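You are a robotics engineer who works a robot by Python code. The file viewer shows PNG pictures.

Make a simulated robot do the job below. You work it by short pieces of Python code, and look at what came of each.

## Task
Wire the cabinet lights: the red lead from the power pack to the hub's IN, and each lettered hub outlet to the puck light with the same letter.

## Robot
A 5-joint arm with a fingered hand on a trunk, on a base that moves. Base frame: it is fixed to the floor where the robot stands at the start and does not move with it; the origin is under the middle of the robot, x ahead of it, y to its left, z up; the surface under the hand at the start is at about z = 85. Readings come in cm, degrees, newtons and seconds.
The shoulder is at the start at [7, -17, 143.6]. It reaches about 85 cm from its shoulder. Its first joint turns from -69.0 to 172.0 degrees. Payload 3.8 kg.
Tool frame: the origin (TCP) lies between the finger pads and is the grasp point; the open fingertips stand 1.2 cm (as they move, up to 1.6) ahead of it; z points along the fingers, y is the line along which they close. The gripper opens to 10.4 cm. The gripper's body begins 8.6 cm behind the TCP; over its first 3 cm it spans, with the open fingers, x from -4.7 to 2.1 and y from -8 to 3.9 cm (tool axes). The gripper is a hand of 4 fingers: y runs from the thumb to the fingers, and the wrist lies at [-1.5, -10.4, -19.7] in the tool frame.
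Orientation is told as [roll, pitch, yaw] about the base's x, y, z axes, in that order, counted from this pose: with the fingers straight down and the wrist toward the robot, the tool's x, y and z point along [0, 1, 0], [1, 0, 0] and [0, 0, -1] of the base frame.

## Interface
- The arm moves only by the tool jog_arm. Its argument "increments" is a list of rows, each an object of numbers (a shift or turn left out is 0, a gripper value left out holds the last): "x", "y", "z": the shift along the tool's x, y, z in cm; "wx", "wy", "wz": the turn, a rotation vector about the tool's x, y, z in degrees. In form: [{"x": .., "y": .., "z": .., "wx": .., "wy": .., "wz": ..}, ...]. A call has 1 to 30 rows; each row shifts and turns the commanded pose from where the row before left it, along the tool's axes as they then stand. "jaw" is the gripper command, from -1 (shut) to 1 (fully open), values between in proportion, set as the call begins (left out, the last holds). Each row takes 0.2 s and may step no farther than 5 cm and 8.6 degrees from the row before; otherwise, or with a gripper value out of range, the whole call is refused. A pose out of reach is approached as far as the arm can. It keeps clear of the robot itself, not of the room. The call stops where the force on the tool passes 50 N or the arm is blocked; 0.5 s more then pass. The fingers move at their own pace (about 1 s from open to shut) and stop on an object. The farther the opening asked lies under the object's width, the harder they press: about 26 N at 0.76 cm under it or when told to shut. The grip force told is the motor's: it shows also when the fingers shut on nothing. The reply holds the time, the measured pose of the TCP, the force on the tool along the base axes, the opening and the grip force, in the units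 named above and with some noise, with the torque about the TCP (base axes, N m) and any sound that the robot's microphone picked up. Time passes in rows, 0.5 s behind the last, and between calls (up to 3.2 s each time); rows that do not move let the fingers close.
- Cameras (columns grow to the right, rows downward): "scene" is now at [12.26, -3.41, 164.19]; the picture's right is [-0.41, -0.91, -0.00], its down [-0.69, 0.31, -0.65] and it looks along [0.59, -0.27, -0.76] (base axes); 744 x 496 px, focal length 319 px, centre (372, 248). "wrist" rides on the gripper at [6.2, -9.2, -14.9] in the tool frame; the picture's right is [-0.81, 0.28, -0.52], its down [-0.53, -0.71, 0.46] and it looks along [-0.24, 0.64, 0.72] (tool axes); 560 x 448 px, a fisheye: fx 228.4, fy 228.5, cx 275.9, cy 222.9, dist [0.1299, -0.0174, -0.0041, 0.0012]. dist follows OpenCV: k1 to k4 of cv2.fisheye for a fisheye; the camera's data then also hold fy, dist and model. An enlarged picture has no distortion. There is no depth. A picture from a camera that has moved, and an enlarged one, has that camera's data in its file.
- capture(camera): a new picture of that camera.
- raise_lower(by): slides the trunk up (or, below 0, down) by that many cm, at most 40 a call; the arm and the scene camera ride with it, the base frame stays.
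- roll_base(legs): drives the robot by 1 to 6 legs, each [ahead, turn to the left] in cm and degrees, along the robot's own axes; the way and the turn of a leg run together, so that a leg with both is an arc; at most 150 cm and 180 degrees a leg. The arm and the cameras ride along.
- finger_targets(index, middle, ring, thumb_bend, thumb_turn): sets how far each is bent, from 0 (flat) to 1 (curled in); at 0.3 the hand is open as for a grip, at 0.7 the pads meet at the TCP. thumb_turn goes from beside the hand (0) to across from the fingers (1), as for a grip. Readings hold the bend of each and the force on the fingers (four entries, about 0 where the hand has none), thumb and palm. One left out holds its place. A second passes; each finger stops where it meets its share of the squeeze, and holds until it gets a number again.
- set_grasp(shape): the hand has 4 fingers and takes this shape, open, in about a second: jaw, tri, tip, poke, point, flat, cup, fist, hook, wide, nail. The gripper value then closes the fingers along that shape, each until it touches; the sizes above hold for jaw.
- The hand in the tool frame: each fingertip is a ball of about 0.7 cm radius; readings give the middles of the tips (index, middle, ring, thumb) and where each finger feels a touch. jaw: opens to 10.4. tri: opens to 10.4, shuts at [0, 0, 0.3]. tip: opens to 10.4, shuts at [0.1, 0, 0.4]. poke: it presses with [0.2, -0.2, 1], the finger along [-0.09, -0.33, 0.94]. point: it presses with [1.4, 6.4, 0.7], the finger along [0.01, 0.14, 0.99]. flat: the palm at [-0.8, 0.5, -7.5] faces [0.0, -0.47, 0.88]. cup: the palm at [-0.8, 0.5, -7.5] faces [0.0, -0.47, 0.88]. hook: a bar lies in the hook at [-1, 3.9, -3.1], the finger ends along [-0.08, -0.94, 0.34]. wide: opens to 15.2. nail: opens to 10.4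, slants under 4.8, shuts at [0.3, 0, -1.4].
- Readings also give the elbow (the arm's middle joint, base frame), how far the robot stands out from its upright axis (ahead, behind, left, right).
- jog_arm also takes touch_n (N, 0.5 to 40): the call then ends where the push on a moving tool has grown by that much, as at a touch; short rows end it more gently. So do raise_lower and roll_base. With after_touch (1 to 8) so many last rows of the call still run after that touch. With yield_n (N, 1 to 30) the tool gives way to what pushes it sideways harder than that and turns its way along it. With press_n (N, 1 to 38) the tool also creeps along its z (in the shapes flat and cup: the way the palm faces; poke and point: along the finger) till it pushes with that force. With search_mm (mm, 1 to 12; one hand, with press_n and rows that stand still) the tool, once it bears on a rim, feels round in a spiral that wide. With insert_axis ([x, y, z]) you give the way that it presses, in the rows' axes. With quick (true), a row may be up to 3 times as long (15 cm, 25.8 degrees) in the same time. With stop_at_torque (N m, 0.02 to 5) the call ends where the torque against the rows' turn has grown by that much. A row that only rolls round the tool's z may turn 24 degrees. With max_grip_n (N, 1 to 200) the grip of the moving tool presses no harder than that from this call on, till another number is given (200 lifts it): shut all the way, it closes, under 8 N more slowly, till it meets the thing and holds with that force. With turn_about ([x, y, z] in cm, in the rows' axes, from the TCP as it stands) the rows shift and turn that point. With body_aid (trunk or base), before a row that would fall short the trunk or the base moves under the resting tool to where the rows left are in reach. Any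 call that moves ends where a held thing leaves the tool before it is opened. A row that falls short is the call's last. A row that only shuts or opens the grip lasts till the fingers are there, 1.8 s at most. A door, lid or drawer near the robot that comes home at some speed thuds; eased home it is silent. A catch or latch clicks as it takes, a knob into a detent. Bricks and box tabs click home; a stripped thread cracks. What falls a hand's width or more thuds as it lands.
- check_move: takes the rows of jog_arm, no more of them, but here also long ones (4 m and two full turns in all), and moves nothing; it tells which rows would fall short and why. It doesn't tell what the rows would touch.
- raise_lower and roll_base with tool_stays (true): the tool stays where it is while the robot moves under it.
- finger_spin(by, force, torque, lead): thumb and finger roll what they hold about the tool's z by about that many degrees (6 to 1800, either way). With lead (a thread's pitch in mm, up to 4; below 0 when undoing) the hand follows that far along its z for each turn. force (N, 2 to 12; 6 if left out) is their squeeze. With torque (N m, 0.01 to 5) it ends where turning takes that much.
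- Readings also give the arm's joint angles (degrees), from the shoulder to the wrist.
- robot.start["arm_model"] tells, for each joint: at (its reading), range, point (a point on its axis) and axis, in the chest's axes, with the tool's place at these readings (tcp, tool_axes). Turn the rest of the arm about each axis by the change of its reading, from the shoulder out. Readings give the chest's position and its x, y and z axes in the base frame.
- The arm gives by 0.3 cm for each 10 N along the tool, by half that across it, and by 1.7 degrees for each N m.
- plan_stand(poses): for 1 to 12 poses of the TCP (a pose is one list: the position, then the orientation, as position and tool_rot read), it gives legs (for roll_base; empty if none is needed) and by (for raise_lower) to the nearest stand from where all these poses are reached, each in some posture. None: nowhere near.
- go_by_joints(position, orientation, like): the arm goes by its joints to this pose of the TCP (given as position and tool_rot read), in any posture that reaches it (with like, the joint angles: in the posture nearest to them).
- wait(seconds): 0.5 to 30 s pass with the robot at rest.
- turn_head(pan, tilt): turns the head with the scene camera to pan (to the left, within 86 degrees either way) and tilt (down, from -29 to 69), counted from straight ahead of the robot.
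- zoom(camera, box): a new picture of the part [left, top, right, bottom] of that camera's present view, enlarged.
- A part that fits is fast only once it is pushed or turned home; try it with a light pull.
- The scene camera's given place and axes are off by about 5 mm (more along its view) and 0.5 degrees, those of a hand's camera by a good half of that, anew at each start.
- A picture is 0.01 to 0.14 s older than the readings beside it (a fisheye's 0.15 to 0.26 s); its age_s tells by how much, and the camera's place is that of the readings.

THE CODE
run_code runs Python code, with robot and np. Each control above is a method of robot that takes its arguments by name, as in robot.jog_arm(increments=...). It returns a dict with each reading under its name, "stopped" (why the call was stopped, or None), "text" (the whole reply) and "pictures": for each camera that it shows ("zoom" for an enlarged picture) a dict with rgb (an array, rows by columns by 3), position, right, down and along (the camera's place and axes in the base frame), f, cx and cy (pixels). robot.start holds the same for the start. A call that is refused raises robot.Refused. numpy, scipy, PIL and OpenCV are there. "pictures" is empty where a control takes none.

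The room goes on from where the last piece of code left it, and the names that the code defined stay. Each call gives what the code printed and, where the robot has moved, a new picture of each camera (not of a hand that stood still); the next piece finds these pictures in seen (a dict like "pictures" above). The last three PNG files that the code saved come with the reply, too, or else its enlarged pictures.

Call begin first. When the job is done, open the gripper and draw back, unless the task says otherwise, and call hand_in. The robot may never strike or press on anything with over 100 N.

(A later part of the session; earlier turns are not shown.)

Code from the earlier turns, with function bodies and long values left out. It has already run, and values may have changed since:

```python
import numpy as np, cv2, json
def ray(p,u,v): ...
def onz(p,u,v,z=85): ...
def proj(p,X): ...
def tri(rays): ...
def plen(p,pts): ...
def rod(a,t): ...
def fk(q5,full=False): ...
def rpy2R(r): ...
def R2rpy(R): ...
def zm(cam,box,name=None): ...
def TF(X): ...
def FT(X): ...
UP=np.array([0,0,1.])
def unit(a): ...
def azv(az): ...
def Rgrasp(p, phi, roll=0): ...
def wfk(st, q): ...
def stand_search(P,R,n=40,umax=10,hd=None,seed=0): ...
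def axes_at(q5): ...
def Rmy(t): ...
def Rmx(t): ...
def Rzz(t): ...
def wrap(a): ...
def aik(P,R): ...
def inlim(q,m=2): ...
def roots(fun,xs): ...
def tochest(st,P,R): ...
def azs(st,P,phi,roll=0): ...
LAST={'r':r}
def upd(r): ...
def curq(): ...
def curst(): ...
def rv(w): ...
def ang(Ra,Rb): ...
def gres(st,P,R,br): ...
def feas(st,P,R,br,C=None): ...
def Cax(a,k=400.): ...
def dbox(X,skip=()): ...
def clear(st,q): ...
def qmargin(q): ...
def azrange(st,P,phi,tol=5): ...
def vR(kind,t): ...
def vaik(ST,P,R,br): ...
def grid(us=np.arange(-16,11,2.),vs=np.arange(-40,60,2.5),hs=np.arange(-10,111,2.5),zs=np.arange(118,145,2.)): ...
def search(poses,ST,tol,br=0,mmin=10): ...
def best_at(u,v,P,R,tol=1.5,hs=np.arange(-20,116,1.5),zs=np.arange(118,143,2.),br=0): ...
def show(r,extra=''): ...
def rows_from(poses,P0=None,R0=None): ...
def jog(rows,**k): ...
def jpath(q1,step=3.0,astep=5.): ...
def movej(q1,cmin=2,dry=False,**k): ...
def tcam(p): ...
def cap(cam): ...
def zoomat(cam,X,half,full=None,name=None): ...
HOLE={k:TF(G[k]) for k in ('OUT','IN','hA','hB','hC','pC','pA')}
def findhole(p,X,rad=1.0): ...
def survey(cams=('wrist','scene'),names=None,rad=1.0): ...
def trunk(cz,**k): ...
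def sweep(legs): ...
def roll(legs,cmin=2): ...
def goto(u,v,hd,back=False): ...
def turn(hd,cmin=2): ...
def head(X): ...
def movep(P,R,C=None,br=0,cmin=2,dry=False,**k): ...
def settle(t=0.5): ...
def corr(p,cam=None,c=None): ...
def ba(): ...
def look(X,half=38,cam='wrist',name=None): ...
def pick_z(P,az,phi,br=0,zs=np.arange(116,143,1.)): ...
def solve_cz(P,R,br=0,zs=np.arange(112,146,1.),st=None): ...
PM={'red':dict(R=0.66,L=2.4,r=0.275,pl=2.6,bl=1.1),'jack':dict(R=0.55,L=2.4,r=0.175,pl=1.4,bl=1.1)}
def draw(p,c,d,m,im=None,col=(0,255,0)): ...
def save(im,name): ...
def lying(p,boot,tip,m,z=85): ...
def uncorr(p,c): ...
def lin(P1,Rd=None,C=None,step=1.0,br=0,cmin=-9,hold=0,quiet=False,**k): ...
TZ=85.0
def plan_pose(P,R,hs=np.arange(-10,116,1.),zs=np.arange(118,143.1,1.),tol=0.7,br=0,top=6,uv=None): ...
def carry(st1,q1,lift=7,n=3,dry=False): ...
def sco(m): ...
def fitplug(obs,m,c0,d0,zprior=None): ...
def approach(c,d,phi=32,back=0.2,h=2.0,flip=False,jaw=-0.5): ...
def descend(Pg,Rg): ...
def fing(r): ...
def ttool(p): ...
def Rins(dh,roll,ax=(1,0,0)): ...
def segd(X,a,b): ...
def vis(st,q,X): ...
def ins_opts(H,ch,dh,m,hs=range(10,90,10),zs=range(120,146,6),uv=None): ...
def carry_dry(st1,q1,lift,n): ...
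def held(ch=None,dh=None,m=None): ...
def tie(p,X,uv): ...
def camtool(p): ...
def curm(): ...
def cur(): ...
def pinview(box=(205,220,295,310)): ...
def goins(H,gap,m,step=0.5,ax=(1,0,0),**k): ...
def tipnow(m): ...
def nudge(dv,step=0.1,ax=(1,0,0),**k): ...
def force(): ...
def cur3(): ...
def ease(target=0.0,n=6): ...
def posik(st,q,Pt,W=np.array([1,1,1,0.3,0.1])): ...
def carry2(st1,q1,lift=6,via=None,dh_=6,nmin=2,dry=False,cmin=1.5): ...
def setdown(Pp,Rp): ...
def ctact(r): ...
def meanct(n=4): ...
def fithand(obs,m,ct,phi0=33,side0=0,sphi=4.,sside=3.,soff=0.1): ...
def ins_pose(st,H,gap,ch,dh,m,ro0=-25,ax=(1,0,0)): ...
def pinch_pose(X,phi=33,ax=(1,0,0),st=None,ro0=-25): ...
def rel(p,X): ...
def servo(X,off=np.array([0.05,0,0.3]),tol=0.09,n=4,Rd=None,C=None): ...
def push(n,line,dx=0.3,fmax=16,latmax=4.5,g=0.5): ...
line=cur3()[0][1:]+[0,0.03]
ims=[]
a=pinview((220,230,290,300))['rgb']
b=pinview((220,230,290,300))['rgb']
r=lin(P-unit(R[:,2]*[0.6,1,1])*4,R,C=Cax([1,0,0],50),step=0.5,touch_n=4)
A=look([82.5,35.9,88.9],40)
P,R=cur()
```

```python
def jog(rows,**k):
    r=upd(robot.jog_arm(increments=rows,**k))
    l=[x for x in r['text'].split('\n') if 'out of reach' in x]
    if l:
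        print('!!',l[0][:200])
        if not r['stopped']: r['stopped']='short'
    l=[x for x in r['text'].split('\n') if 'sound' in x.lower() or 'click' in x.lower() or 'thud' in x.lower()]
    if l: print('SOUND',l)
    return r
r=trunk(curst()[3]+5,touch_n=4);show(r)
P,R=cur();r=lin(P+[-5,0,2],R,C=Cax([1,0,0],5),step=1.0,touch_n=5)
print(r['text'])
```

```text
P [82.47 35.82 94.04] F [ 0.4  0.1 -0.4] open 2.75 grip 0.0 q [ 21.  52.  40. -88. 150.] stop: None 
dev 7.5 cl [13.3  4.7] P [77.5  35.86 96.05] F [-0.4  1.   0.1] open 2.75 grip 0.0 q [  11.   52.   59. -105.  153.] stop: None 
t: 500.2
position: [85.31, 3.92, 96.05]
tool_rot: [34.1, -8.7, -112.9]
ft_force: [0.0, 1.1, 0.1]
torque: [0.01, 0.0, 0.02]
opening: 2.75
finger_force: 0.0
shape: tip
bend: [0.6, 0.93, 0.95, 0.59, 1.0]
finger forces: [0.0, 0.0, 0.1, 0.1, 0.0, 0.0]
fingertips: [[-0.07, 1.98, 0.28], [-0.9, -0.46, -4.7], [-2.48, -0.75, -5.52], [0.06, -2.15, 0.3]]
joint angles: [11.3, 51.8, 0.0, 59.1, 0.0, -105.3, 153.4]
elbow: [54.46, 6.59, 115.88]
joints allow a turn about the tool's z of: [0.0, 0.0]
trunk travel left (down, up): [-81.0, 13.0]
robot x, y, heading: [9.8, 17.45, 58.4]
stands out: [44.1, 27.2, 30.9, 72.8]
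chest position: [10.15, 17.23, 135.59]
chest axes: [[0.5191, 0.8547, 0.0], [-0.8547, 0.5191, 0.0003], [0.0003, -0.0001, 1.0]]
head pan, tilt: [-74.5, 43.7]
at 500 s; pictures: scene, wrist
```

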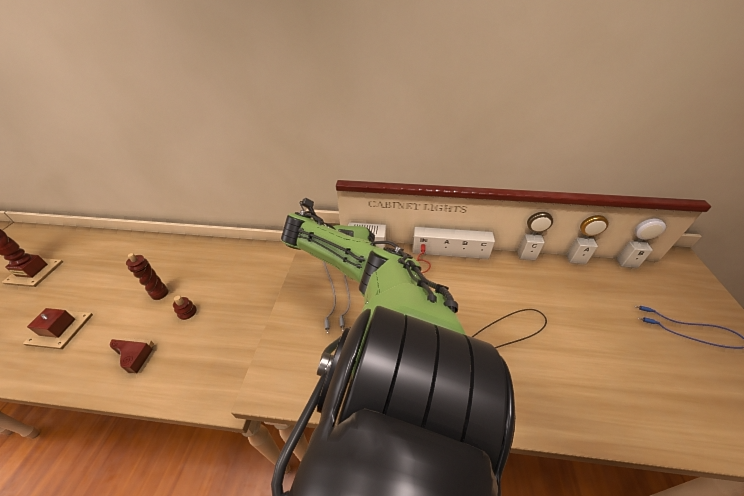

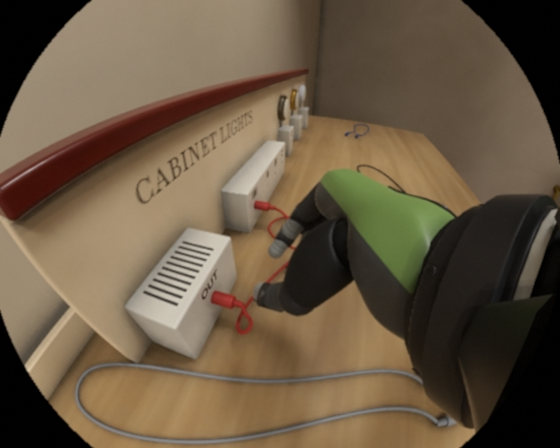

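```python
for (u,v) in [(4,0),(4,-8),(4,-15),(8,-8)]:
    print((u,v))
    for k in ('hA','hB','hC','pC','pA','pB'):
        print('  ',k,[(ro,best_at(u,v,HOLE[k]-[1.8,0,0],Rgrasp(azv(0),30,ro))) for ro in (0,-20,-40)])
    print('   black',best_at(u,v,[47.8,22.9,86],Rgrasp(azv(119),26)),best_at(u,v,[44.2,21,86],Rgrasp(azv(119),26)),'blue',best_at(u,v,[70.5,-42,86],Rgrasp(azv(81),26)),best_at(u,v,[66.8,-41.2,86],Rgrasp(azv(81),26)),'gray',[best_at(u,v,[56.4,42.1,86],Rgrasp(azv(195),ph)) for ph in (-35,-20,0)])
```

```text
(4, 0)
   hA [(0, (74.5, 132.0, 26)), (-20, (56.5, 132.0, 30)), (-40, (34.0, 128.0, 38))]
   hB [(0, (68.5, 132.0, 27)), (-20, (50.5, 132.0, 34)), (-40, (29.5, 128.0, 38))]
   hC [(0, (64.0, 134.0, 29)), (-20, (46.0, 134.0, 37)), (-40, (23.5, 132.0, 36))]
   pC [(0, (52.0, 134.0, 37)), (-20, (31.0, 132.0, 44)), (-40, (4.0, 118.0, 28))]
   pA [(0, (38.5, 130.0, 47)), (-20, (17.5, 122.0, 41)), (-40, None)]
   pB [(0, (28.0, 118.0, 38)), (-20, None), (-40, None)]
   black (73.0, 142.0, 35) (68.5, 142.0, 35) blue (41.5, 126.0, 23) (43.0, 132.0, 25) gray [(97.0, 142.0, 45), (109.0, 142.0, 26), (113.5, 138.0, 16)]
(4, -8)
   hA [(0, (83.5, 130.0, 25)), (-20, (64.0, 128.0, 28)), (-40, (43.0, 124.0, 33))]
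   hB [(0, (77.5, 132.0, 25)), (-20, (58.0, 130.0, 30)), (-40, (37.0, 126.0, 37))]
   hC [(0, (70.0, 132.0, 27)), (-20, (53.5, 132.0, 32)), (-40, (32.5, 128.0, 39))]
   pC [(0, (58.0, 134.0, 33)), (-20, (40.0, 134.0, 43)), (-40, (14.5, 126.0, 33))]
   pA [(0, (46.0, 132.0, 42)), (-20, (26.5, 130.0, 45)), (-40, None)]
   pB [(0, (31.0, 124.0, 46)), (-20, (14.5, 118.0, 32)), (-40, None)]
   black (79.0, 142.0, 42) (73.0, 142.0, 44) blue (46.0, 134.0, 27) (50.5, 140.0, 30) gray [(107.5, 142.0, 47), (115.0, 138.0, 24), (115.0, 132.0, 13)]
(4, -15)
   hA [(0, (91.0, 124.0, 23)), (-20, (73.0, 126.0, 25)), (-40, (50.5, 120.0, 29))]
   hB [(0, (83.5, 128.0, 26)), (-20, (65.5, 128.0, 27)), (-40, (44.5, 124.0, 32))]
   hC [(0, (77.5, 130.0, 25)), (-20, (61.0, 130.0, 28)), (-40, (38.5, 126.0, 35))]
   pC [(0, (64.0, 134.0, 30)), (-20, (47.5, 136.0, 37)), (-40, (23.5, 130.0, 36))]
   pA [(0, (52.0, 134.0, 36)), (-20, (34.0, 134.0, 45)), (-40, (4.0, 118.0, 28))]
   pB [(0, (38.5, 130.0, 47)), (-20, (16.0, 122.0, 41)), (-40, None)]
   black (85.0, 142.0, 48) (80.5, 142.0, 49) blue (53.5, 140.0, 31) (47.5, 142.0, 32) gray [(115.0, 132.0, 27), None, None]
(8, -8)
   hA [(0, (79.0, 132.0, 20)), (-20, (62.5, 130.0, 23)), (-40, (43.0, 128.0, 29))]
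   hB [(0, (74.5, 134.0, 21)), (-20, (58.0, 132.0, 25)), (-40, (37.0, 130.0, 34))]
   hC [(0, (68.5, 134.0, 21)), (-20, (52.0, 134.0, 29)), (-40, (32.5, 132.0, 37))]
   pC [(0, (56.5, 136.0, 28)), (-20, (38.5, 136.0, 39)), (-40, (14.5, 136.0, 32))]
   pA [(0, (43.0, 134.0, 38)), (-20, (25.0, 136.0, 49)), (-40, (-8.0, 122.0, 21))]
   pB [(0, (32.5, 132.0, 50)), (-20, (7.0, 122.0, 42)), (-40, None)]
   black (74.5, 142.0, 45) (70.0, 142.0, 38) blue (44.5, 138.0, 29) (44.5, 142.0, 30) gray [(103.0, 142.0, 52), (115.0, 138.0, 21), (115.0, 134.0, 12)]
at 500 s; pictures: none, as the robot has not moved
```

```python
trunk(144)
r=movej([-8,45,95,-70,120]);assert not r['stopped']
goto(6,-7,75,back=True)
head([55,15,85]);settle()
print(cur()[0])
```

```text
movej n 21 clear [19.31 10.54] zmin 99.2 end [62.19 55.65 99.24]
 P [62.01 55.55 99.41] F [-0.3  0.2 -0.1] open 2.75 grip 0.1 q [ -8.  45.  95. -71. 120.] stop: None 
sweep clear [15.72  0.62] to [  6.    -7.    75.   144.08]
Traceback (most recent call last):
  File "code96", line 4, in <module>
    goto(6,-7,75,back=True)
    ~~~~^^^^^^^^^^^^^^^^^^^
  File "code21", line 22, in goto
    return roll([[0,wrap(h-st[2])],[L,0],[0,wrap(hd-h)]])
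  File "code21", line 16, in roll
    m,st=sweep(legs);print('sweep clear',m,'to',st);assert m.min()>cmin
                                                           ^^^^^^^^^^^^
AssertionError
at 506 s; pictures: scene, wrist
```

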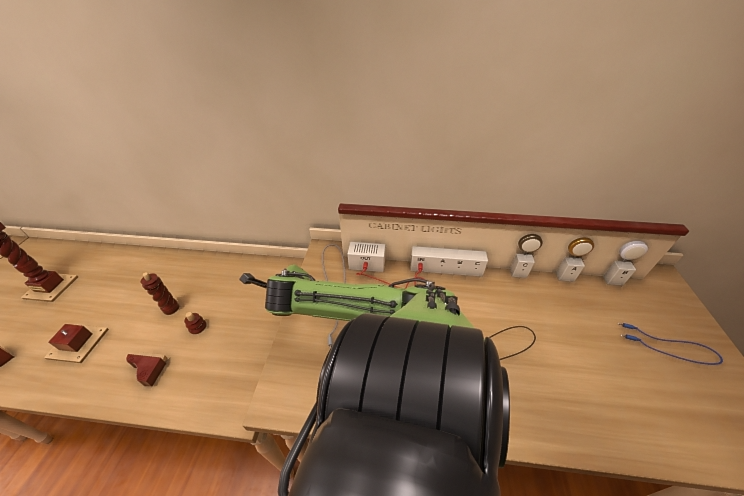

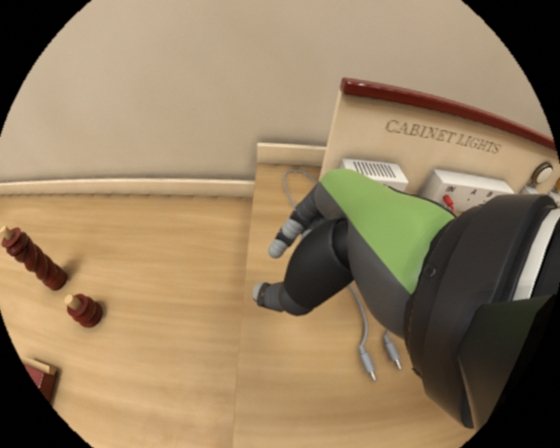

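```python
q=posik(curst(),[-25,58,85,-60,120],[66,28,102]);print(q)
r=movej(q);assert not r['stopped']
goto(6,-7,75,back=True)
head([55,15,85]);settle()
print(cur()[0])
```

```text
[-62.    80.17 111.41 -86.87 119.  ]
movej n 16 clear [20.69 12.25] zmin 98.4 end [ 66.    28.01 102.  ]
 P [ 66.19  28.09 101.79] F [ 0.3 -0.2  0. ] open 2.75 grip 0.0 q [-62.  81. 111. -86. 120.] stop: None 
sweep clear [25.09 15.37] to [  6.    -7.    75.   144.08]
now [  5.82  -6.93  74.63 144.17] None
[ 69.49  -5.73 101.79]
at 515 s; pictures: scene, wrist
```

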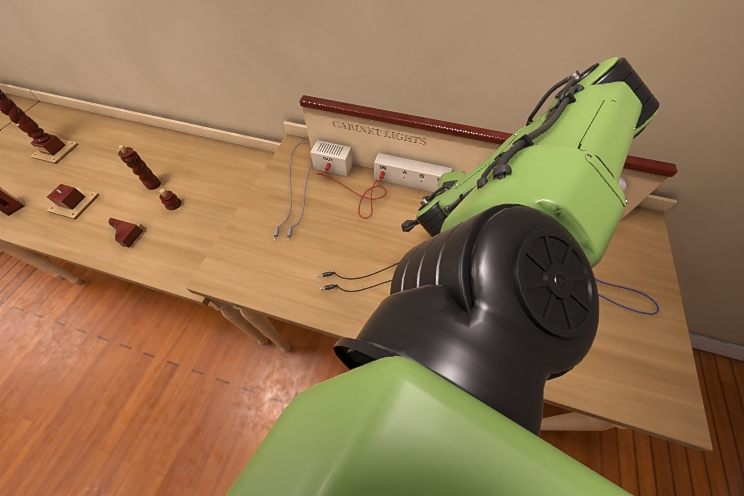

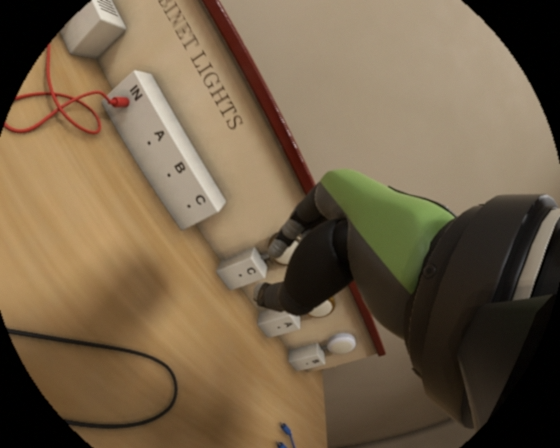

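```python
def holecheck(names,cams=('wrist',)):
    out=[]
    for cam in cams:
        for k in names:
            p=zoomat(cam,HOLE[k],46 if cam=='wrist' else 62)
            if p is None: continue
            p=corr(p);b=findhole(p,HOLE[k])
            if b is None: continue
            o,dd=ray(p,*b[0]);Y=onz(p,*b[0],88.95);print(cam,k,'at z88.95',Y,'off',Y-HOLE[k]);out.append((k,p,b[0]))
    return out
for k in HOLE: HOLE[k][2]=88.95
_=holecheck(['hA','hB','hC','pC','pA','pB'])
c=np.array([44.2,21,85.6]);d=azv(119)
o=plan_pose(c-d*4+[0,0,0.5],Rgrasp(d,24),zs=np.arange(130,141.1),top=2);st1,q1=o[0]
carry2(st1,q1,7,dry=True)
r=carry2(st1,q1,7)
A=look([46,22,85.6],50,name='a.png')
```

```text
wrist hA at z88.95 [85.35 10.96 88.95] off [-0.02  0.09  0.  ]
wrist hB at z88.95 [85.3   5.44 88.95] off [-0.01  0.08  0.  ]
wrist hC at z88.95 [85.26 -0.08 88.95] off [0.01 0.06 0.  ]
wrist pC at z88.95 [ 86.17 -15.15  88.95] off [ 0.18 -0.05  0.  ]
wrist pA at z88.95 [ 86.05 -30.22  88.95] off [ 0.24 -0.2   0.  ]
wrist pB at z88.95 [ 85.94 -45.31  88.95] off [ 0.27 -0.3   0.  ]
[  5.82  -6.99  71.   141.  ] res 0.4 m 38.0 [-28.  27. 106. -37.  72.] [13.5  2.3]
[  5.82  -6.99  72.   141.  ] res -0.2 m 37.0 [-29.  28. 106. -37.  74.] [13.5  2.2]
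1 [ 73. 146.] [ 70.  -8. 104.] [58.  7. 97.] [-43.  59. 116. -62.  96.] [26.7 14.8]
2 [ 71. 148.] [58.  5. 99.] [46. 17. 93.] [-28.  27. 106. -37.  72.] [20.5  9.3]
worst [20.51  9.32]
worst [20.51  9.32]
None P [46.29 17.43 92.96] F [-0.3 -0.1 -0.1] open 2.75 grip 0.1 q [-28.  27. 106. -38.  72.] stop: None 
[  5.81  -7.03  70.92 147.72]
at 524 s; pictures: scene, wrist, a.png
```

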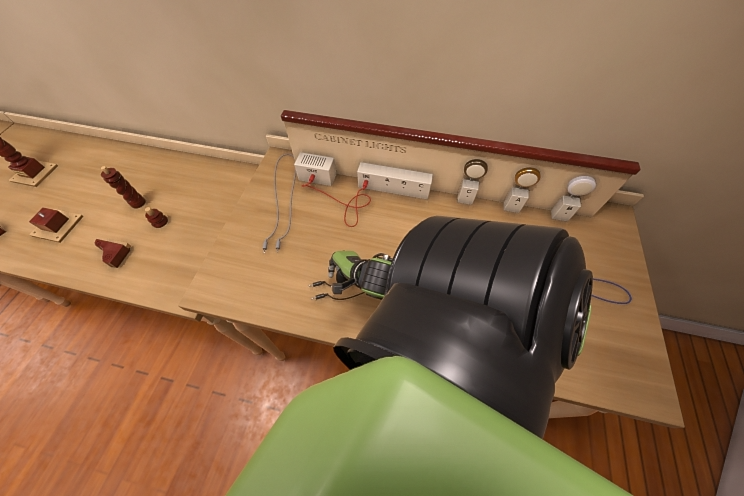

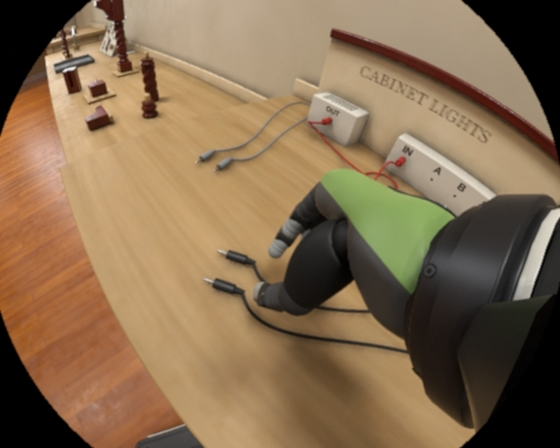

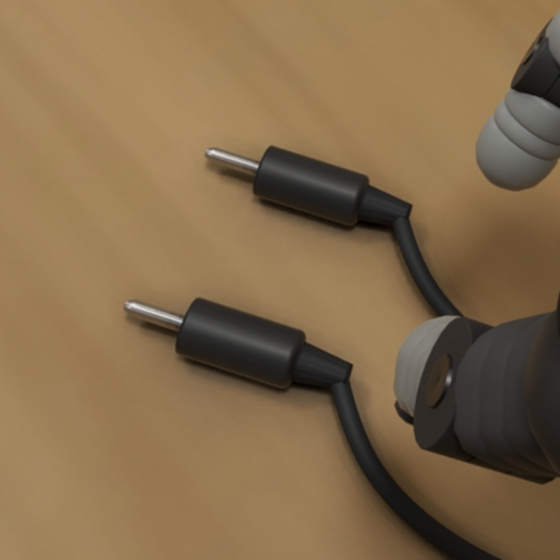

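```python
for n,q in dict(tip=(126,305),front=(188,327),back=(295,360),boot=(348,374),e1=(250,314),e2=(233,374)).items(): print(n,onz(A,*q,85.62))
o1,d1=ray(A,250,314);o2,d2=ray(A,233,374);X=onz(A,241,344,85.62);print('dia',np.linalg.norm(d1-d2)*np.linalg.norm(X-o1))
PM['jack']=dict(R=0.65,L=2.4,r=0.175,pl=1.4,bl=1.2)
c2,d2=lying(A,(348,374),(126,305),PM['jack'],TZ);c1,d1=lying(A,(408,213),(207,153),PM['jack'],TZ)
save(draw(A,c1,d1,PM['jack'],draw(A,c2,d2,PM['jack'])),'a.png')
```

```text
tip [43.1  23.6  85.62]
front [43.75 22.39 85.62]
back [44.91 20.39 85.62]
boot [45.51 19.45 85.62]
e1 [44.85 21.79 85.62]
e2 [43.81 20.98 85.62]
dia 1.210300320273883
centre [44.35 21.43 85.65] az 120.1 len 4.8
centre [47.78 23.37 85.65] az 120.4 len 4.78
at 524 s; pictures: a.png
```

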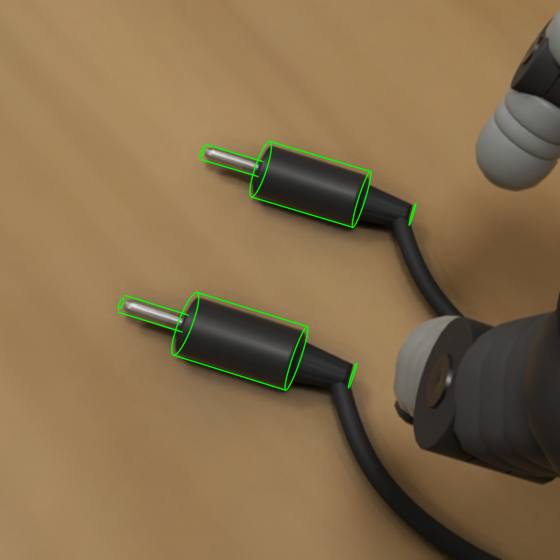

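```python
PM['jack']=dict(R=0.6,L=2.3,r=0.175,pl=1.4,bl=1.1)
c2,d2=lying(A,(348,374),(126,305),PM['jack'],TZ);c1,d1=lying(A,(408,213),(207,153),PM['jack'],TZ)
r=upd(robot.set_grasp(shape='nail'));r=jog([{}]*6,jaw=-0.55,max_grip_n=200);show(r);print(r['fingertips'])
A=pinview((240,215,330,305));save(A['rgb'],'a.png')
B=look(cur()[0]+[0,0,2],30,'scene',name='b.png')
```

```text
centre [44.39 21.4  85.6 ] az 120.1 len 4.81
centre [47.83 23.34 85.6 ] az 120.4 len 4.79
 P [46.3  17.43 92.96] F [-0.1  0.1 -0.2] open 2.35 grip 0.1 q [-28.  27. 106. -38.  72.] stop: None 
[[0.28, 1.93, -1.38], [-0.9, -0.46, -4.7], [-2.55, -0.73, -5.5], [0.18, -1.91, -1.52]]
at 528 s; pictures: scene, wrist, a.png, b.png
```

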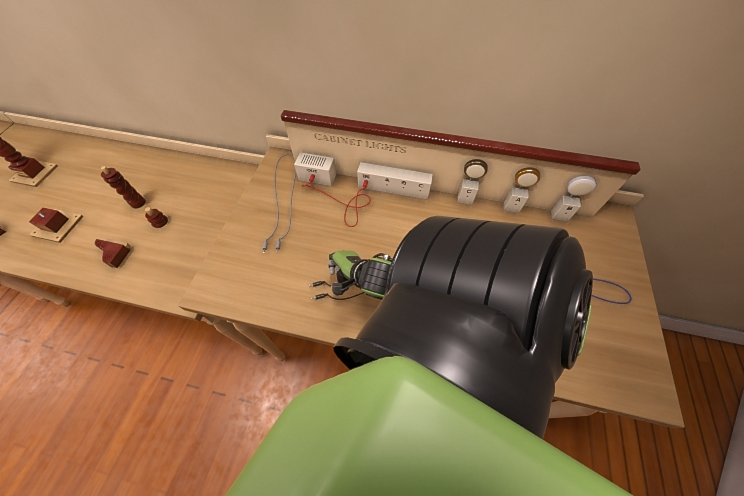

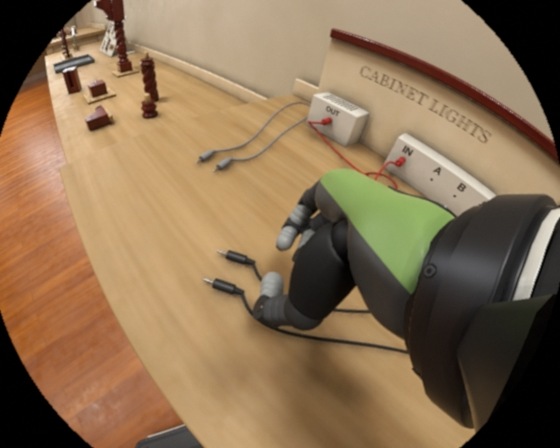

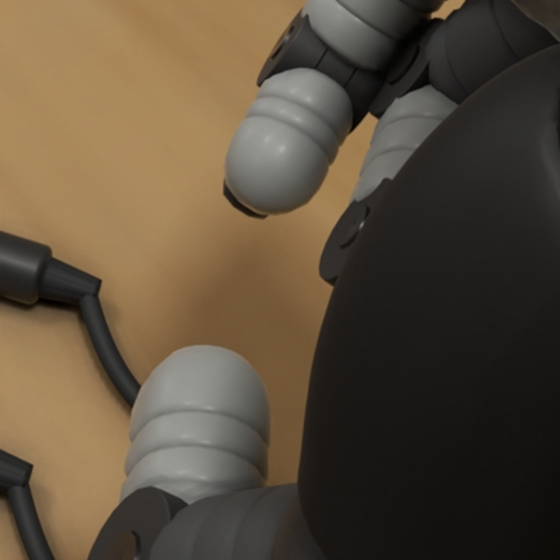

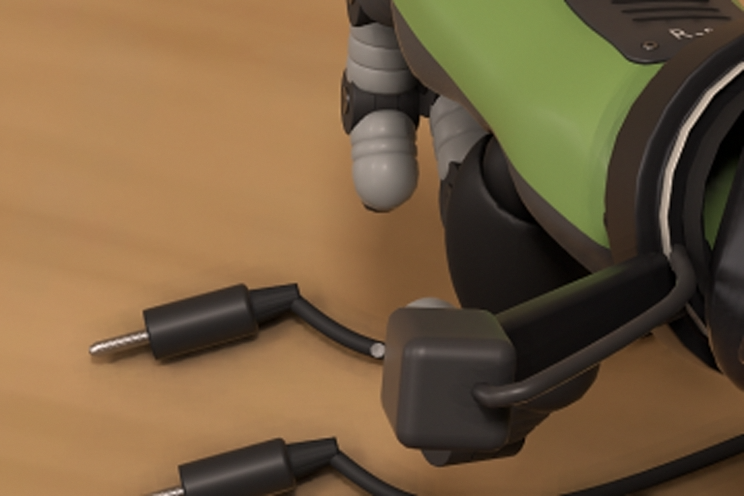

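```python
MIDT=np.array([0.03,0,0.35]);MIDN=np.array([0.25,0,-1.43]);MID=MIDN
def approach(c,d,phi=32,back=0.2,h=2.0,flip=False,jaw=-0.55):
    dh=unit([d[0],d[1],0]);Rg=Rgrasp(-dh if flip else dh,phi);Pg=c-dh*back-Rg@MID;Pg[2]=TZ+0.85-(Rg@MID)[2]
    s=solve_cz(Pg,Rg,zs=np.arange(112,146.6,1.));print('cz',[(round(a,1),b.round(0)) for a,b in s])
    if s: cz,q=min(s,key=lambda t:abs(t[0]+6-curst()[3]))
    else:
        zz=[z for z in np.arange(118,144.1) if gres(np.r_[curst()[:3],z],Pg,Rg,0)];cz=min(zz,key=lambda z:abs(gres(np.r_[curst()[:3],z],Pg,Rg,0)[1]))
        R2,q=feas(np.r_[curst()[:3],cz],Pg,Rg,0,Cax(UP,3)+5*np.outer(Rg[:,1],Rg[:,1]));print('nearest',cz,ang(R2,Rg),'roll',np.degrees(R2[2,1]));assert ang(R2,Rg)<5;Rg=R2
    if curst()[3]<cz+4: trunk(min(cz+4,148.7))
    jog([{}]*4,jaw=jaw)
    r=movej(q,cmin=0.5);assert not r['stopped'];trunk(cz+h);settle()
    for i in range(2):
        e=Pg+[0,0,curst()[3]-cz]-cur3()[0];e[2]=0
        if i and np.linalg.norm(e)<0.12: break
        r=lin(cur()[0]+e,Rg,C=Cax(Rg[:,1],10),step=0.3)
    return Pg,Rg
def descend(Pg,Rg,tn=2.5):
    r=trunk(curst()[3]-(cur3()[0][2]-Pg[2]-0.55),touch_n=4);show(r)
    if r['stopped']: return r
    e=Pg+[0,0,-0.5]-cur3()[0];e[:2]*=0.6
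    r=lin(cur()[0]+e,Rg,C=Cax(Rg[:,1],10),step=0.08,touch_n=tn);fing(r);print('target',Pg,'at',cur3()[0]);return r
c,d=c2,d2
Pg,Rg=approach(c,d,phi=22,back=0.3)
r=descend(Pg,Rg,3)
A=pinview((230,215,320,305));save(draw(A,c,d,PM['jack']),'a.png');B=look(c,30,'scene',name='b.png')
```

```text
cz [(138.8, array([-22.,  20., 106., -45.,  63.]))]
movej n 3 clear [20.28  9.1 ] zmin 92.9 end [44.41 21.4  93.34]
 P [44.31 21.59 93.13] F [ 0.9 -0.1  0. ] open 2.38 grip 0.1 q [-21.  20. 106. -45.  62.] stop: None 
dev 0.1 cl [14.1  2.7] P [44.42 21.56 86.42] F [0.5 0.  0. ] open 2.38 grip 0.1 q [-21.  20. 106. -45.  62.] stop: None 
 P [44.54 21.61 85.18] F [-0.9  0.3  1.9] open 2.38 grip 0.0 q [-21.  21. 106. -45.  63.] stop: the force on the tool changed by as much as was asked; the commanded pose is now the measured one
at 534 s; pictures: scene, wrist, a.png, b.png
```

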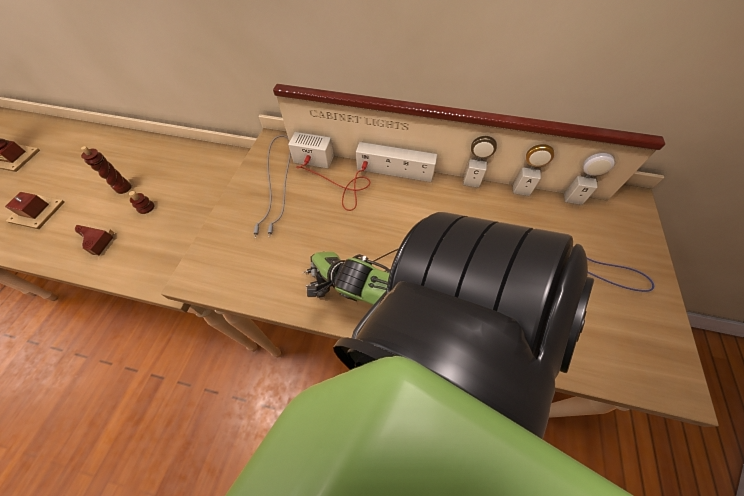

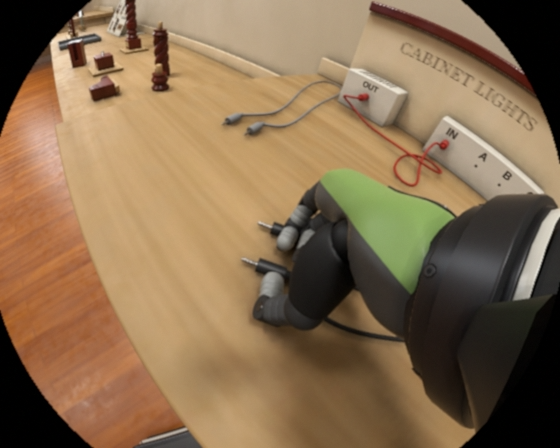

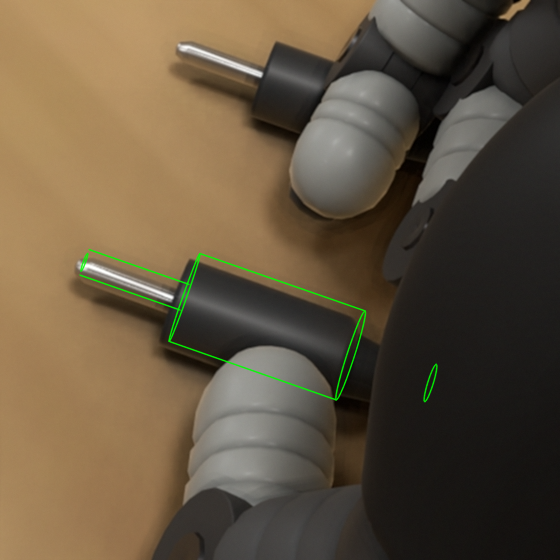

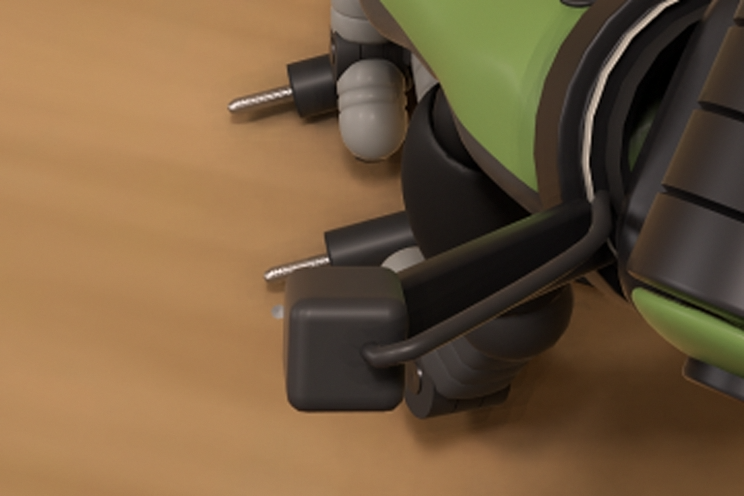

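```python
r=LAST['r'];fing(r);print(r['text']);P,R=cur3()
for t in r.get('touch') or []:
    if t: print(P+R@np.array(t))
print([ (P+R@np.array(t)).round(2) for t in r['fingertips']])
```

```text
tips [0.24, 2.0, -1.32] [0.18, -1.91, -1.52] ff [1.7, 0.0, 0.1, 0.0, 0.0, 0.0] touch [[-0.24, 3.63, -1.46], None, None, None]
t: 533.5
position: [49.4, 3.18, 85.18]
tool_rot: [21.7, -0.1, 7.8]
ft_force: [-0.7, 0.6, 1.9]
torque: [-0.01, -0.07, 0.01]
opening: 2.38
finger_force: 0.0
shape: nail
bend: [0.72, 0.93, 0.95, 0.5, 1.0]
finger forces: [1.7, 0.0, 0.1, 0.0, 0.0, 0.0]
fingertips: [[0.24, 2.0, -1.32], [-0.9, -0.46, -4.7], [-2.55, -0.73, -5.5], [0.18, -1.91, -1.52]]
touch: [[-0.24, 3.63, -1.46], -, -, -]
joint angles: [-21.3, 20.6, 0.0, 106.2, 0.0, -45.2, 62.8]
elbow: [23.16, -28.92, 108.79]
trunk travel left (down, up): [-84.8, 9.2]
robot x, y, heading: [2.63, -8.43, 48.7]
stands out: [44.0, 27.2, 30.9, 35.2]
chest position: [2.63, -8.58, 139.44]
chest axes: [[0.6597, 0.7515, 0.0001], [-0.7515, 0.6597, 0.0002], [0.0001, -0.0002, 1.0]]
head pan, tilt: [-57.7, 58.5]
stopped: the force on the tool changed by as much as was asked; the commanded pose is now the measured one
[48.03 22.71 86.44]
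[array([46.37, 22.33, 86.48]), array([45.39, 19.09, 89.19]), array([46.07, 17.37, 89.31]), array([43.05, 20.26, 86.64])]
at 534 s; pictures: none, as the robot has not moved
```

```python
trunk(curst()[3]+5)
r=upd(robot.set_grasp(shape='tip'));MID=MIDT
Pg,Rg=approach(c,d,phi=30,back=0.3,jaw=-0.6)
r=descend(Pg,Rg,2.5)
for i in range(3):
    r=lin(cur()[0]+[0,0,-0.15],cur()[1],C=Cax(Rg[:,1],10),step=0.08,hold=3,quiet=True);P,R=cur3()
    print(P,force().round(1),'tips z',[(P+R@np.array(r['fingertips'][j]))[2].round(2) for j in (0,3)],r['opening']);fing(r)
A=pinview();save(draw(A,c,d,PM['jack']),'a.png')
```

```text
cz []
nearest 144.0 2.5475565100824973 roll 0.5966950464974837
movej n 3 clear [16.47  5.85] zmin 90.0 end [44.66 20.82 90.  ]
 P [44.79 20.72 90.04] F [-0.1 -0.2  0.1] open 1.85 grip 0.0 q [-23.  20.  97. -30.  67.] stop: None 
dev 0.4 cl [14.6  3.9] P [44.86 21.   88.3 ] F [0.2 0.1 0. ] open 1.85 grip 0.0 q [-22.  20.  96. -29.  68.] stop: None 
dev 0.2 cl [14.7  4. ] P [44.6  20.92 88.08] F [ 0.3 -0.7  0.2] open 1.85 grip 0.0 q [-22.  19.  96. -29.  67.] stop: None 
 P [44.67 21.04 86.78] F [0.5 0.1 0.1] open 1.85 grip 0.1 q [-22.  20.  96. -30.  67.] stop: None 
dev 0.2 cl [12.1  1.5] P [44.64 20.79 86.36] F [0.3 0.7 0.7] open 1.96 grip 0.2 q [-22.  19.  95. -29.  67.] stop: stopped in row 9: the force on the tool changed by as much as was asked; the commanded pose now lies on the row's line, as far along as the tool got 
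   tips [0.04, 1.69, 0.38] [-0.04, -1.73, 0.33] ff [0.0, 0.0, 0.1, 0.0, 0.6, 0.1] touch [None, None, None, [-0.53, -2.04, 1.18]]
target [44.64 20.97 86.14] at [44.57 20.79 86.32]
[44.55 20.85 86.26] [ 0.1 -0.2  2.1] tips z [np.float64(85.97), np.float64(86.05)] 1.97
   tips [0.04, 1.69, 0.38] [0.06, -1.78, 0.26] ff [0.1, 0.0, 0.0, 0.0, 2.5, 0.0] touch [None, None, None, [-0.55, -2.11, 1.1]]
[44.4 20.9 86.2] [ 0.9 -0.9  7.1] tips z [np.float64(85.89), np.float64(85.96)] 2.12
   tips [-0.08, 1.82, 0.34] [0.05, -1.69, 0.28] ff [0.0, 0.0, 0.1, 0.1, 7.6, 0.1] touch [None, None, None, [-0.47, -1.88, 1.08]]
[44.45 20.91 86.28] [ 3.2 -1.6 12.3] tips z [np.float64(85.96), np.float64(86.04)] 1.99
   tips [-0.08, 1.82, 0.34] [0.05, -1.69, 0.28] ff [0.0, 0.0, 0.1, 0.1, 11.8, 0.0] touch [None, None, None, [-0.55, -1.92, 1.16]]
at 550 s; pictures: scene, wrist, a.png
```

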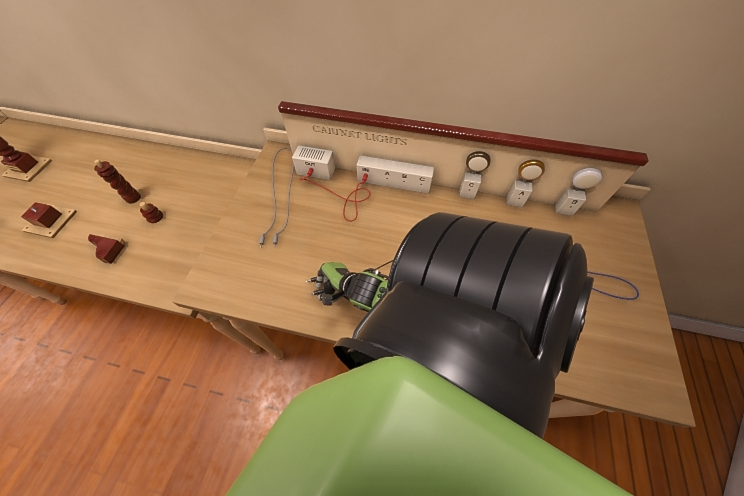

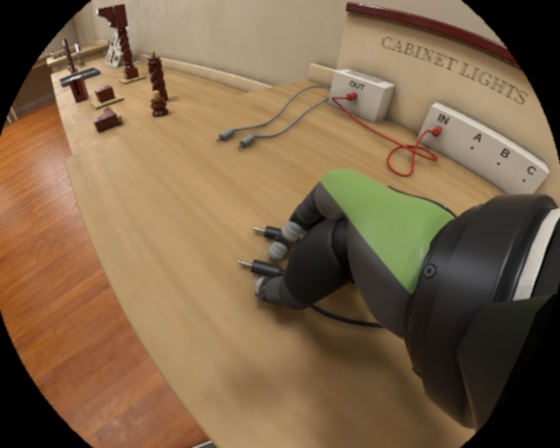

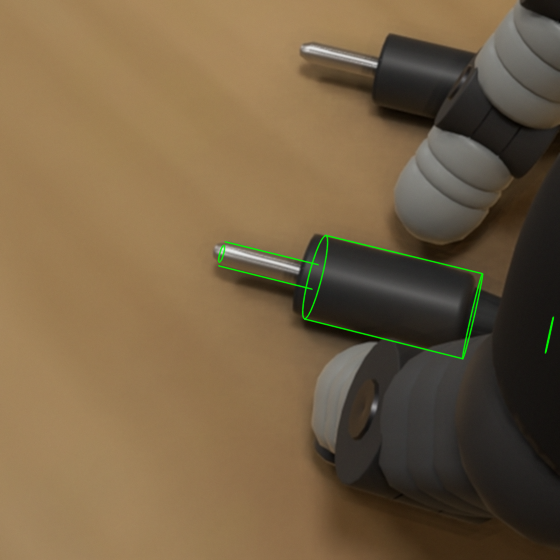

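```python
r=lin(cur()[0]+[0,0,0.3],cur()[1],C=Cax(Rg[:,1],10),step=0.15,hold=3);print(force())
r=jog([{}]*8,jaw=-1,max_grip_n=5);show(r);fing(r)
r=trunk(curst()[3]+0.6);show(r);fing(r)
A=pinview();save(A['rgb'],'a.png')
```

```text
dev 0.1 cl [12.8  2.3] P [44.56 21.02 86.28] F [2.2 0.7 7.4] open 2.26 grip 0.2 q [-22.  19.  95. -28.  67.] stop: None 
[2.15 0.74 7.35]
 P [44.33 20.79 86.33] F [-1.5 -1.5  6.6] open 0.48 grip 4.7 q [-22.  19.  95. -28.  67.] stop: None 
   tips [0.1, 0.82, 0.38] [0.17, -1.32, 0.33] ff [4.7, 0.0, 0.0, 0.1, 10.7, 0.0] touch [[0.1, 0.35, 0.46], None, None, [-0.1, -1.21, 0.89]]
 P [44.49 20.9  86.65] F [-0.2 -0.5 -0.9] open 0.18 grip 2.6 q [-22.  19.  95. -28.  67.] stop: None 
   tips [0.07, 0.94, 0.53] [0.05, -1.28, 0.44] ff [3.3, 0.0, 0.0, 0.0, 3.2, 0.0] touch [[0.02, 0.43, 0.54], None, None, [-0.04, -0.66, 0.64]]
at 555 s; pictures: scene, wrist, a.png
```

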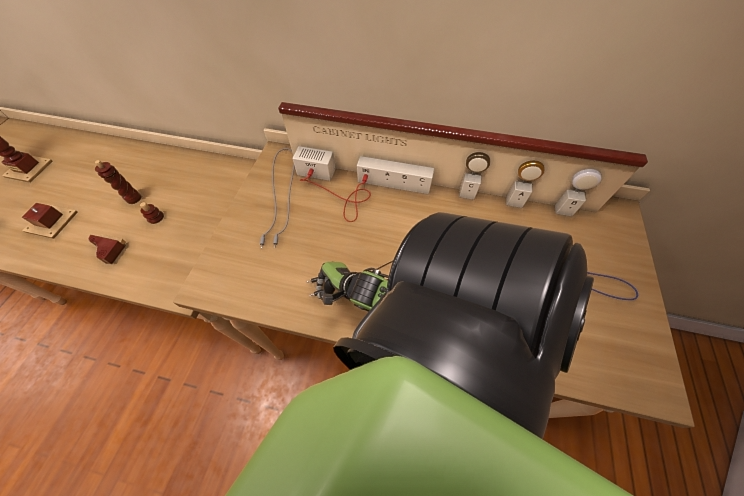

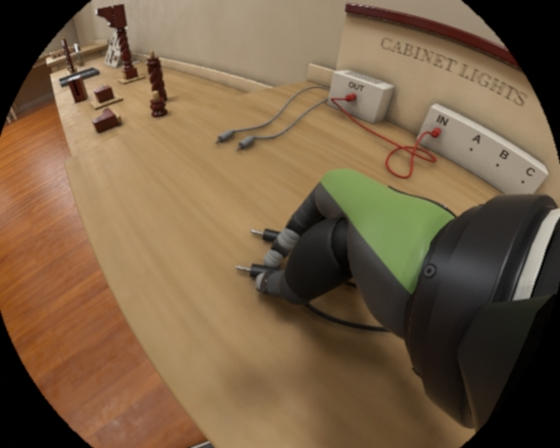

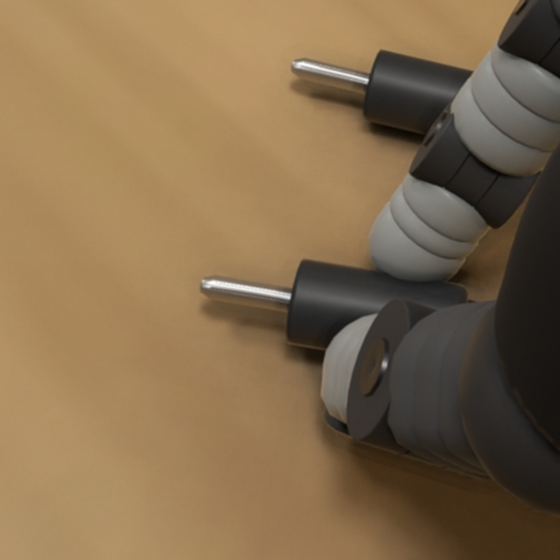

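```python
P,R=cur();r=lin(P-unit(R[:,1]*[1,1,0])*4+[0,0,-0.1],R,C=Cax(R[:,1],10),step=0.6,touch_n=4);fing(r)
r=jog([{}]*5,jaw=-0.55,max_grip_n=200)
r=trunk(148.5);P,R=cur();r=lin(P+[3,-3,3],R,step=1);settle()
A=look([45,21,85.6],62,name='a.png')
```

```text
dev 3.9 cl [12.2  1.9] P [41.07 19.19 86.52] F [ 0.  -0.1 -0.2] open 0.36 grip 3.3 q [-27.  17.  97. -23.  68.] stop: None 
   tips [0.07, 0.94, 0.53] [0.13, -1.13, 0.34] ff [3.5, 0.0, 0.1, 0.0, 3.3, 0.0] touch [[0.01, 0.36, 0.66], None, None, [0.0, -0.65, 0.57]]
dev 0.1 cl [16.2  5.9] P [44.25 16.07 92.94] F [-0.6 -0.3 -0.5] open 2.21 grip 0.1 q [-33.  26. 103. -24.  78.] stop: None
at 563 s; pictures: scene, wrist, a.png
```

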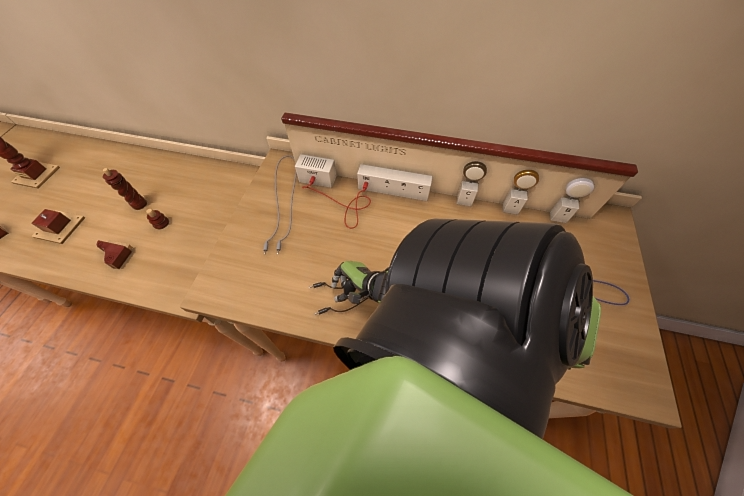

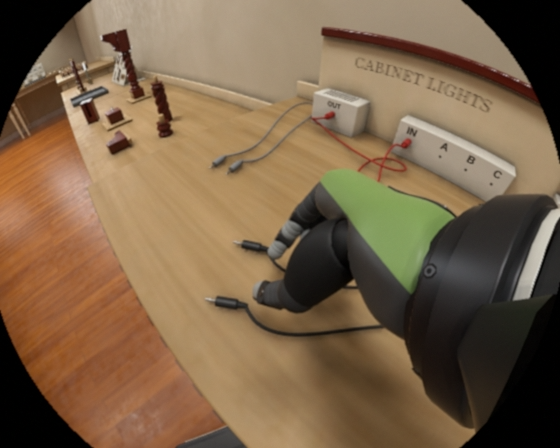

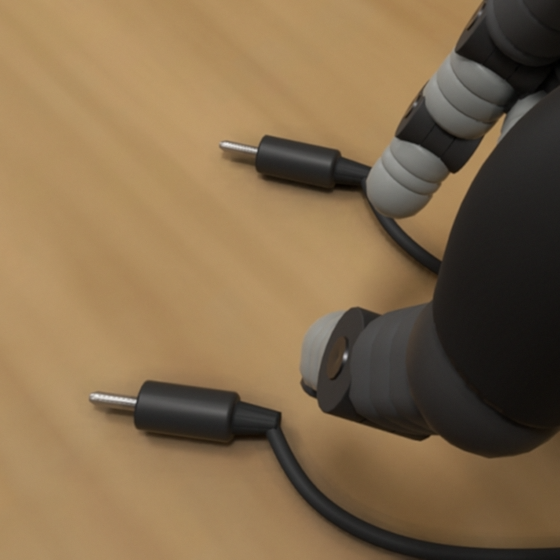

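```python
c2,d2=lying(A,(278,420),(91,398),PM['jack'],TZ)
c1,d1=fitplug([(A,dict(tip=(221,146),front=(263,155),back=(335,170)))],PM['jack'],c1,d1,zprior=85.6)
r=upd(robot.set_grasp(shape='nail'));MID=MIDN
c,d=c1,d1
Pg,Rg=approach(c,d,phi=24,back=0.2)
r=descend(Pg,Rg,3);P,R=cur3()
print('touch z',[(P+R@np.array(t))[2].round(2) for t in (r.get('touch') or []) if t],'tips z',[(P+R@np.array(r['fingertips'][j]))[2].round(2) for j in (0,3)])
A=pinview((230,215,320,305));save(draw(A,c,d,PM['jack']),'a.png')
```

```text
centre [40.79 19.68 85.6 ] az 127.3 len 4.81
fit c [47.82 23.39 85.6 ] az 119.6 el -0.0 rms 0.006
cz []
nearest 144.0 2.1065652298853883 roll 0.46611427277299833
movej n 5 clear [16.57  5.31] zmin 89.0 end [47.76 23.52 89.04]
 P [47.72 23.77 89.12] F [ 0.6  0.4 -0.1] open 2.24 grip 0.1 q [-14.  19.  89. -34.  61.] stop: None 
dev 0.5 cl [14.1  2.9] P [47.8  23.54 86.4 ] F [0.3 0.2 0.5] open 2.24 grip 0.1 q [-14.  19.  88. -35.  62.] stop: None 
 P [47.78 23.46 85.04] F [ 0.2 -1.   0.2] open 2.24 grip 0.0 q [-14.  19.  89. -35.  62.] stop: None 
dev 0.3 cl [11.6  0.3] P [47.74 23.55 84.27] F [1.1 0.2 2. ] open 2.3 grip 0.1 q [-13.  18.  86. -33.  61.] stop: stopped in row 13: the force on the tool changed by as much as was asked; the commanded pose now lies on the row's line, as far along as the tool got 
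   tips [0.2, 1.92, -1.44] [0.22, -1.87, -1.46] ff [0.1, 0.0, 0.0, 0.0, 1.8, 0.0] touch [None, None, None, [-0.16, -2.21, -0.72]]
target [47.74 23.52 84.44] at [47.65 23.49 84.33]
touch z [np.float64(84.93)] tips z [np.float64(85.75), np.float64(85.76)]
at 575 s; pictures: scene, wrist, a.png
```

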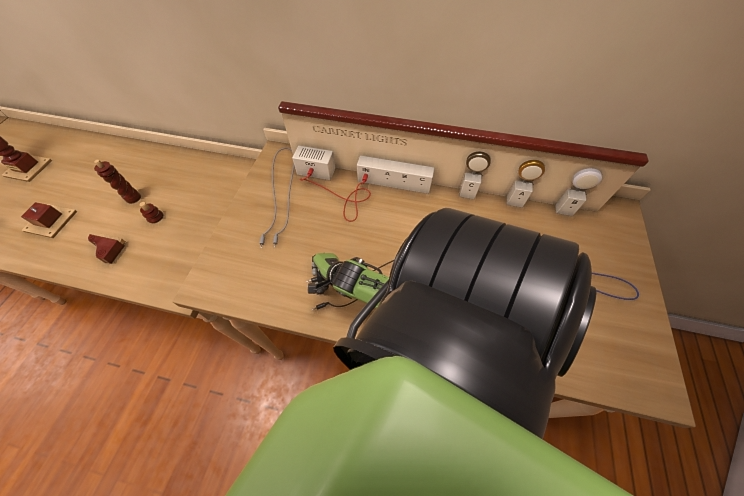

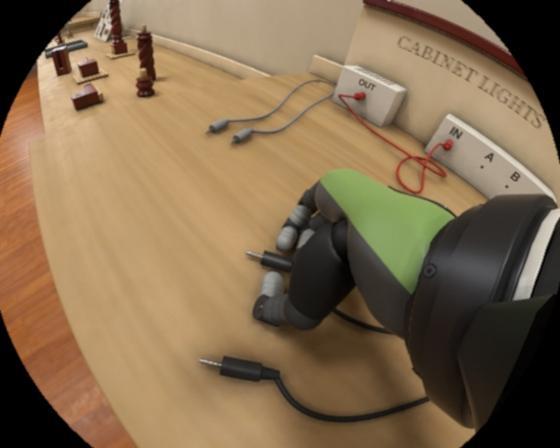

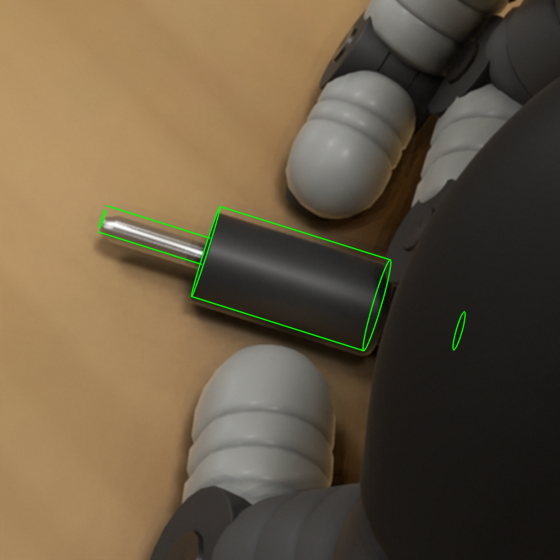

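```python
def pv(): return pinview((235,220,305,290))
r=jog([{}]*8,jaw=-1,max_grip_n=5);show(r);fing(r);ims=[pv()['rgb']]
r=trunk(curst()[3]+1.2);show(r);fing(r);ims.append(pv()['rgb'])
r=settle(10);show(r);fing(r);A=pv();ims.append(A['rgb'])
save(np.hstack(ims),'a.png')
```

```text
P [47.76 23.67 84.46] F [-0.  0.  1.] open 0.63 grip 5.2 q [-13.  18.  86. -33.  62.] stop: None 
   tips [0.43, 0.94, -1.23] [0.31, -1.22, -1.51] ff [4.2, 0.0, 0.0, 0.1, 4.1, 0.0] touch [[0.37, 0.49, -1.15], None, None, [0.19, -0.68, -1.33]]
 P [47.74 23.62 85.53] F [ 0.  -0.6 -0.3] open 0.59 grip 5.3 q [-13.  18.  86. -33.  61.] stop: None 
   tips [0.43, 0.94, -1.23] [0.31, -1.22, -1.51] ff [4.0, 0.0, 0.0, 0.0, 3.8, 0.1] touch [[0.37, 0.42, -1.24], None, None, [0.23, -0.68, -1.32]]
 P [47.73 23.63 85.56] F [-0.   0.1 -0.1] open 0.59 grip 5.1 q [-13.  18.  86. -33.  61.] stop: None 
   tips [0.43, 0.94, -1.23] [0.31, -1.22, -1.51] ff [3.8, 0.0, 0.0, 0.0, 3.8, 0.1] touch [[0.26, 0.36, -1.25], None, None, [0.34, -0.68, -1.33]]
at 588 s; pictures: scene, wrist, a.png
```

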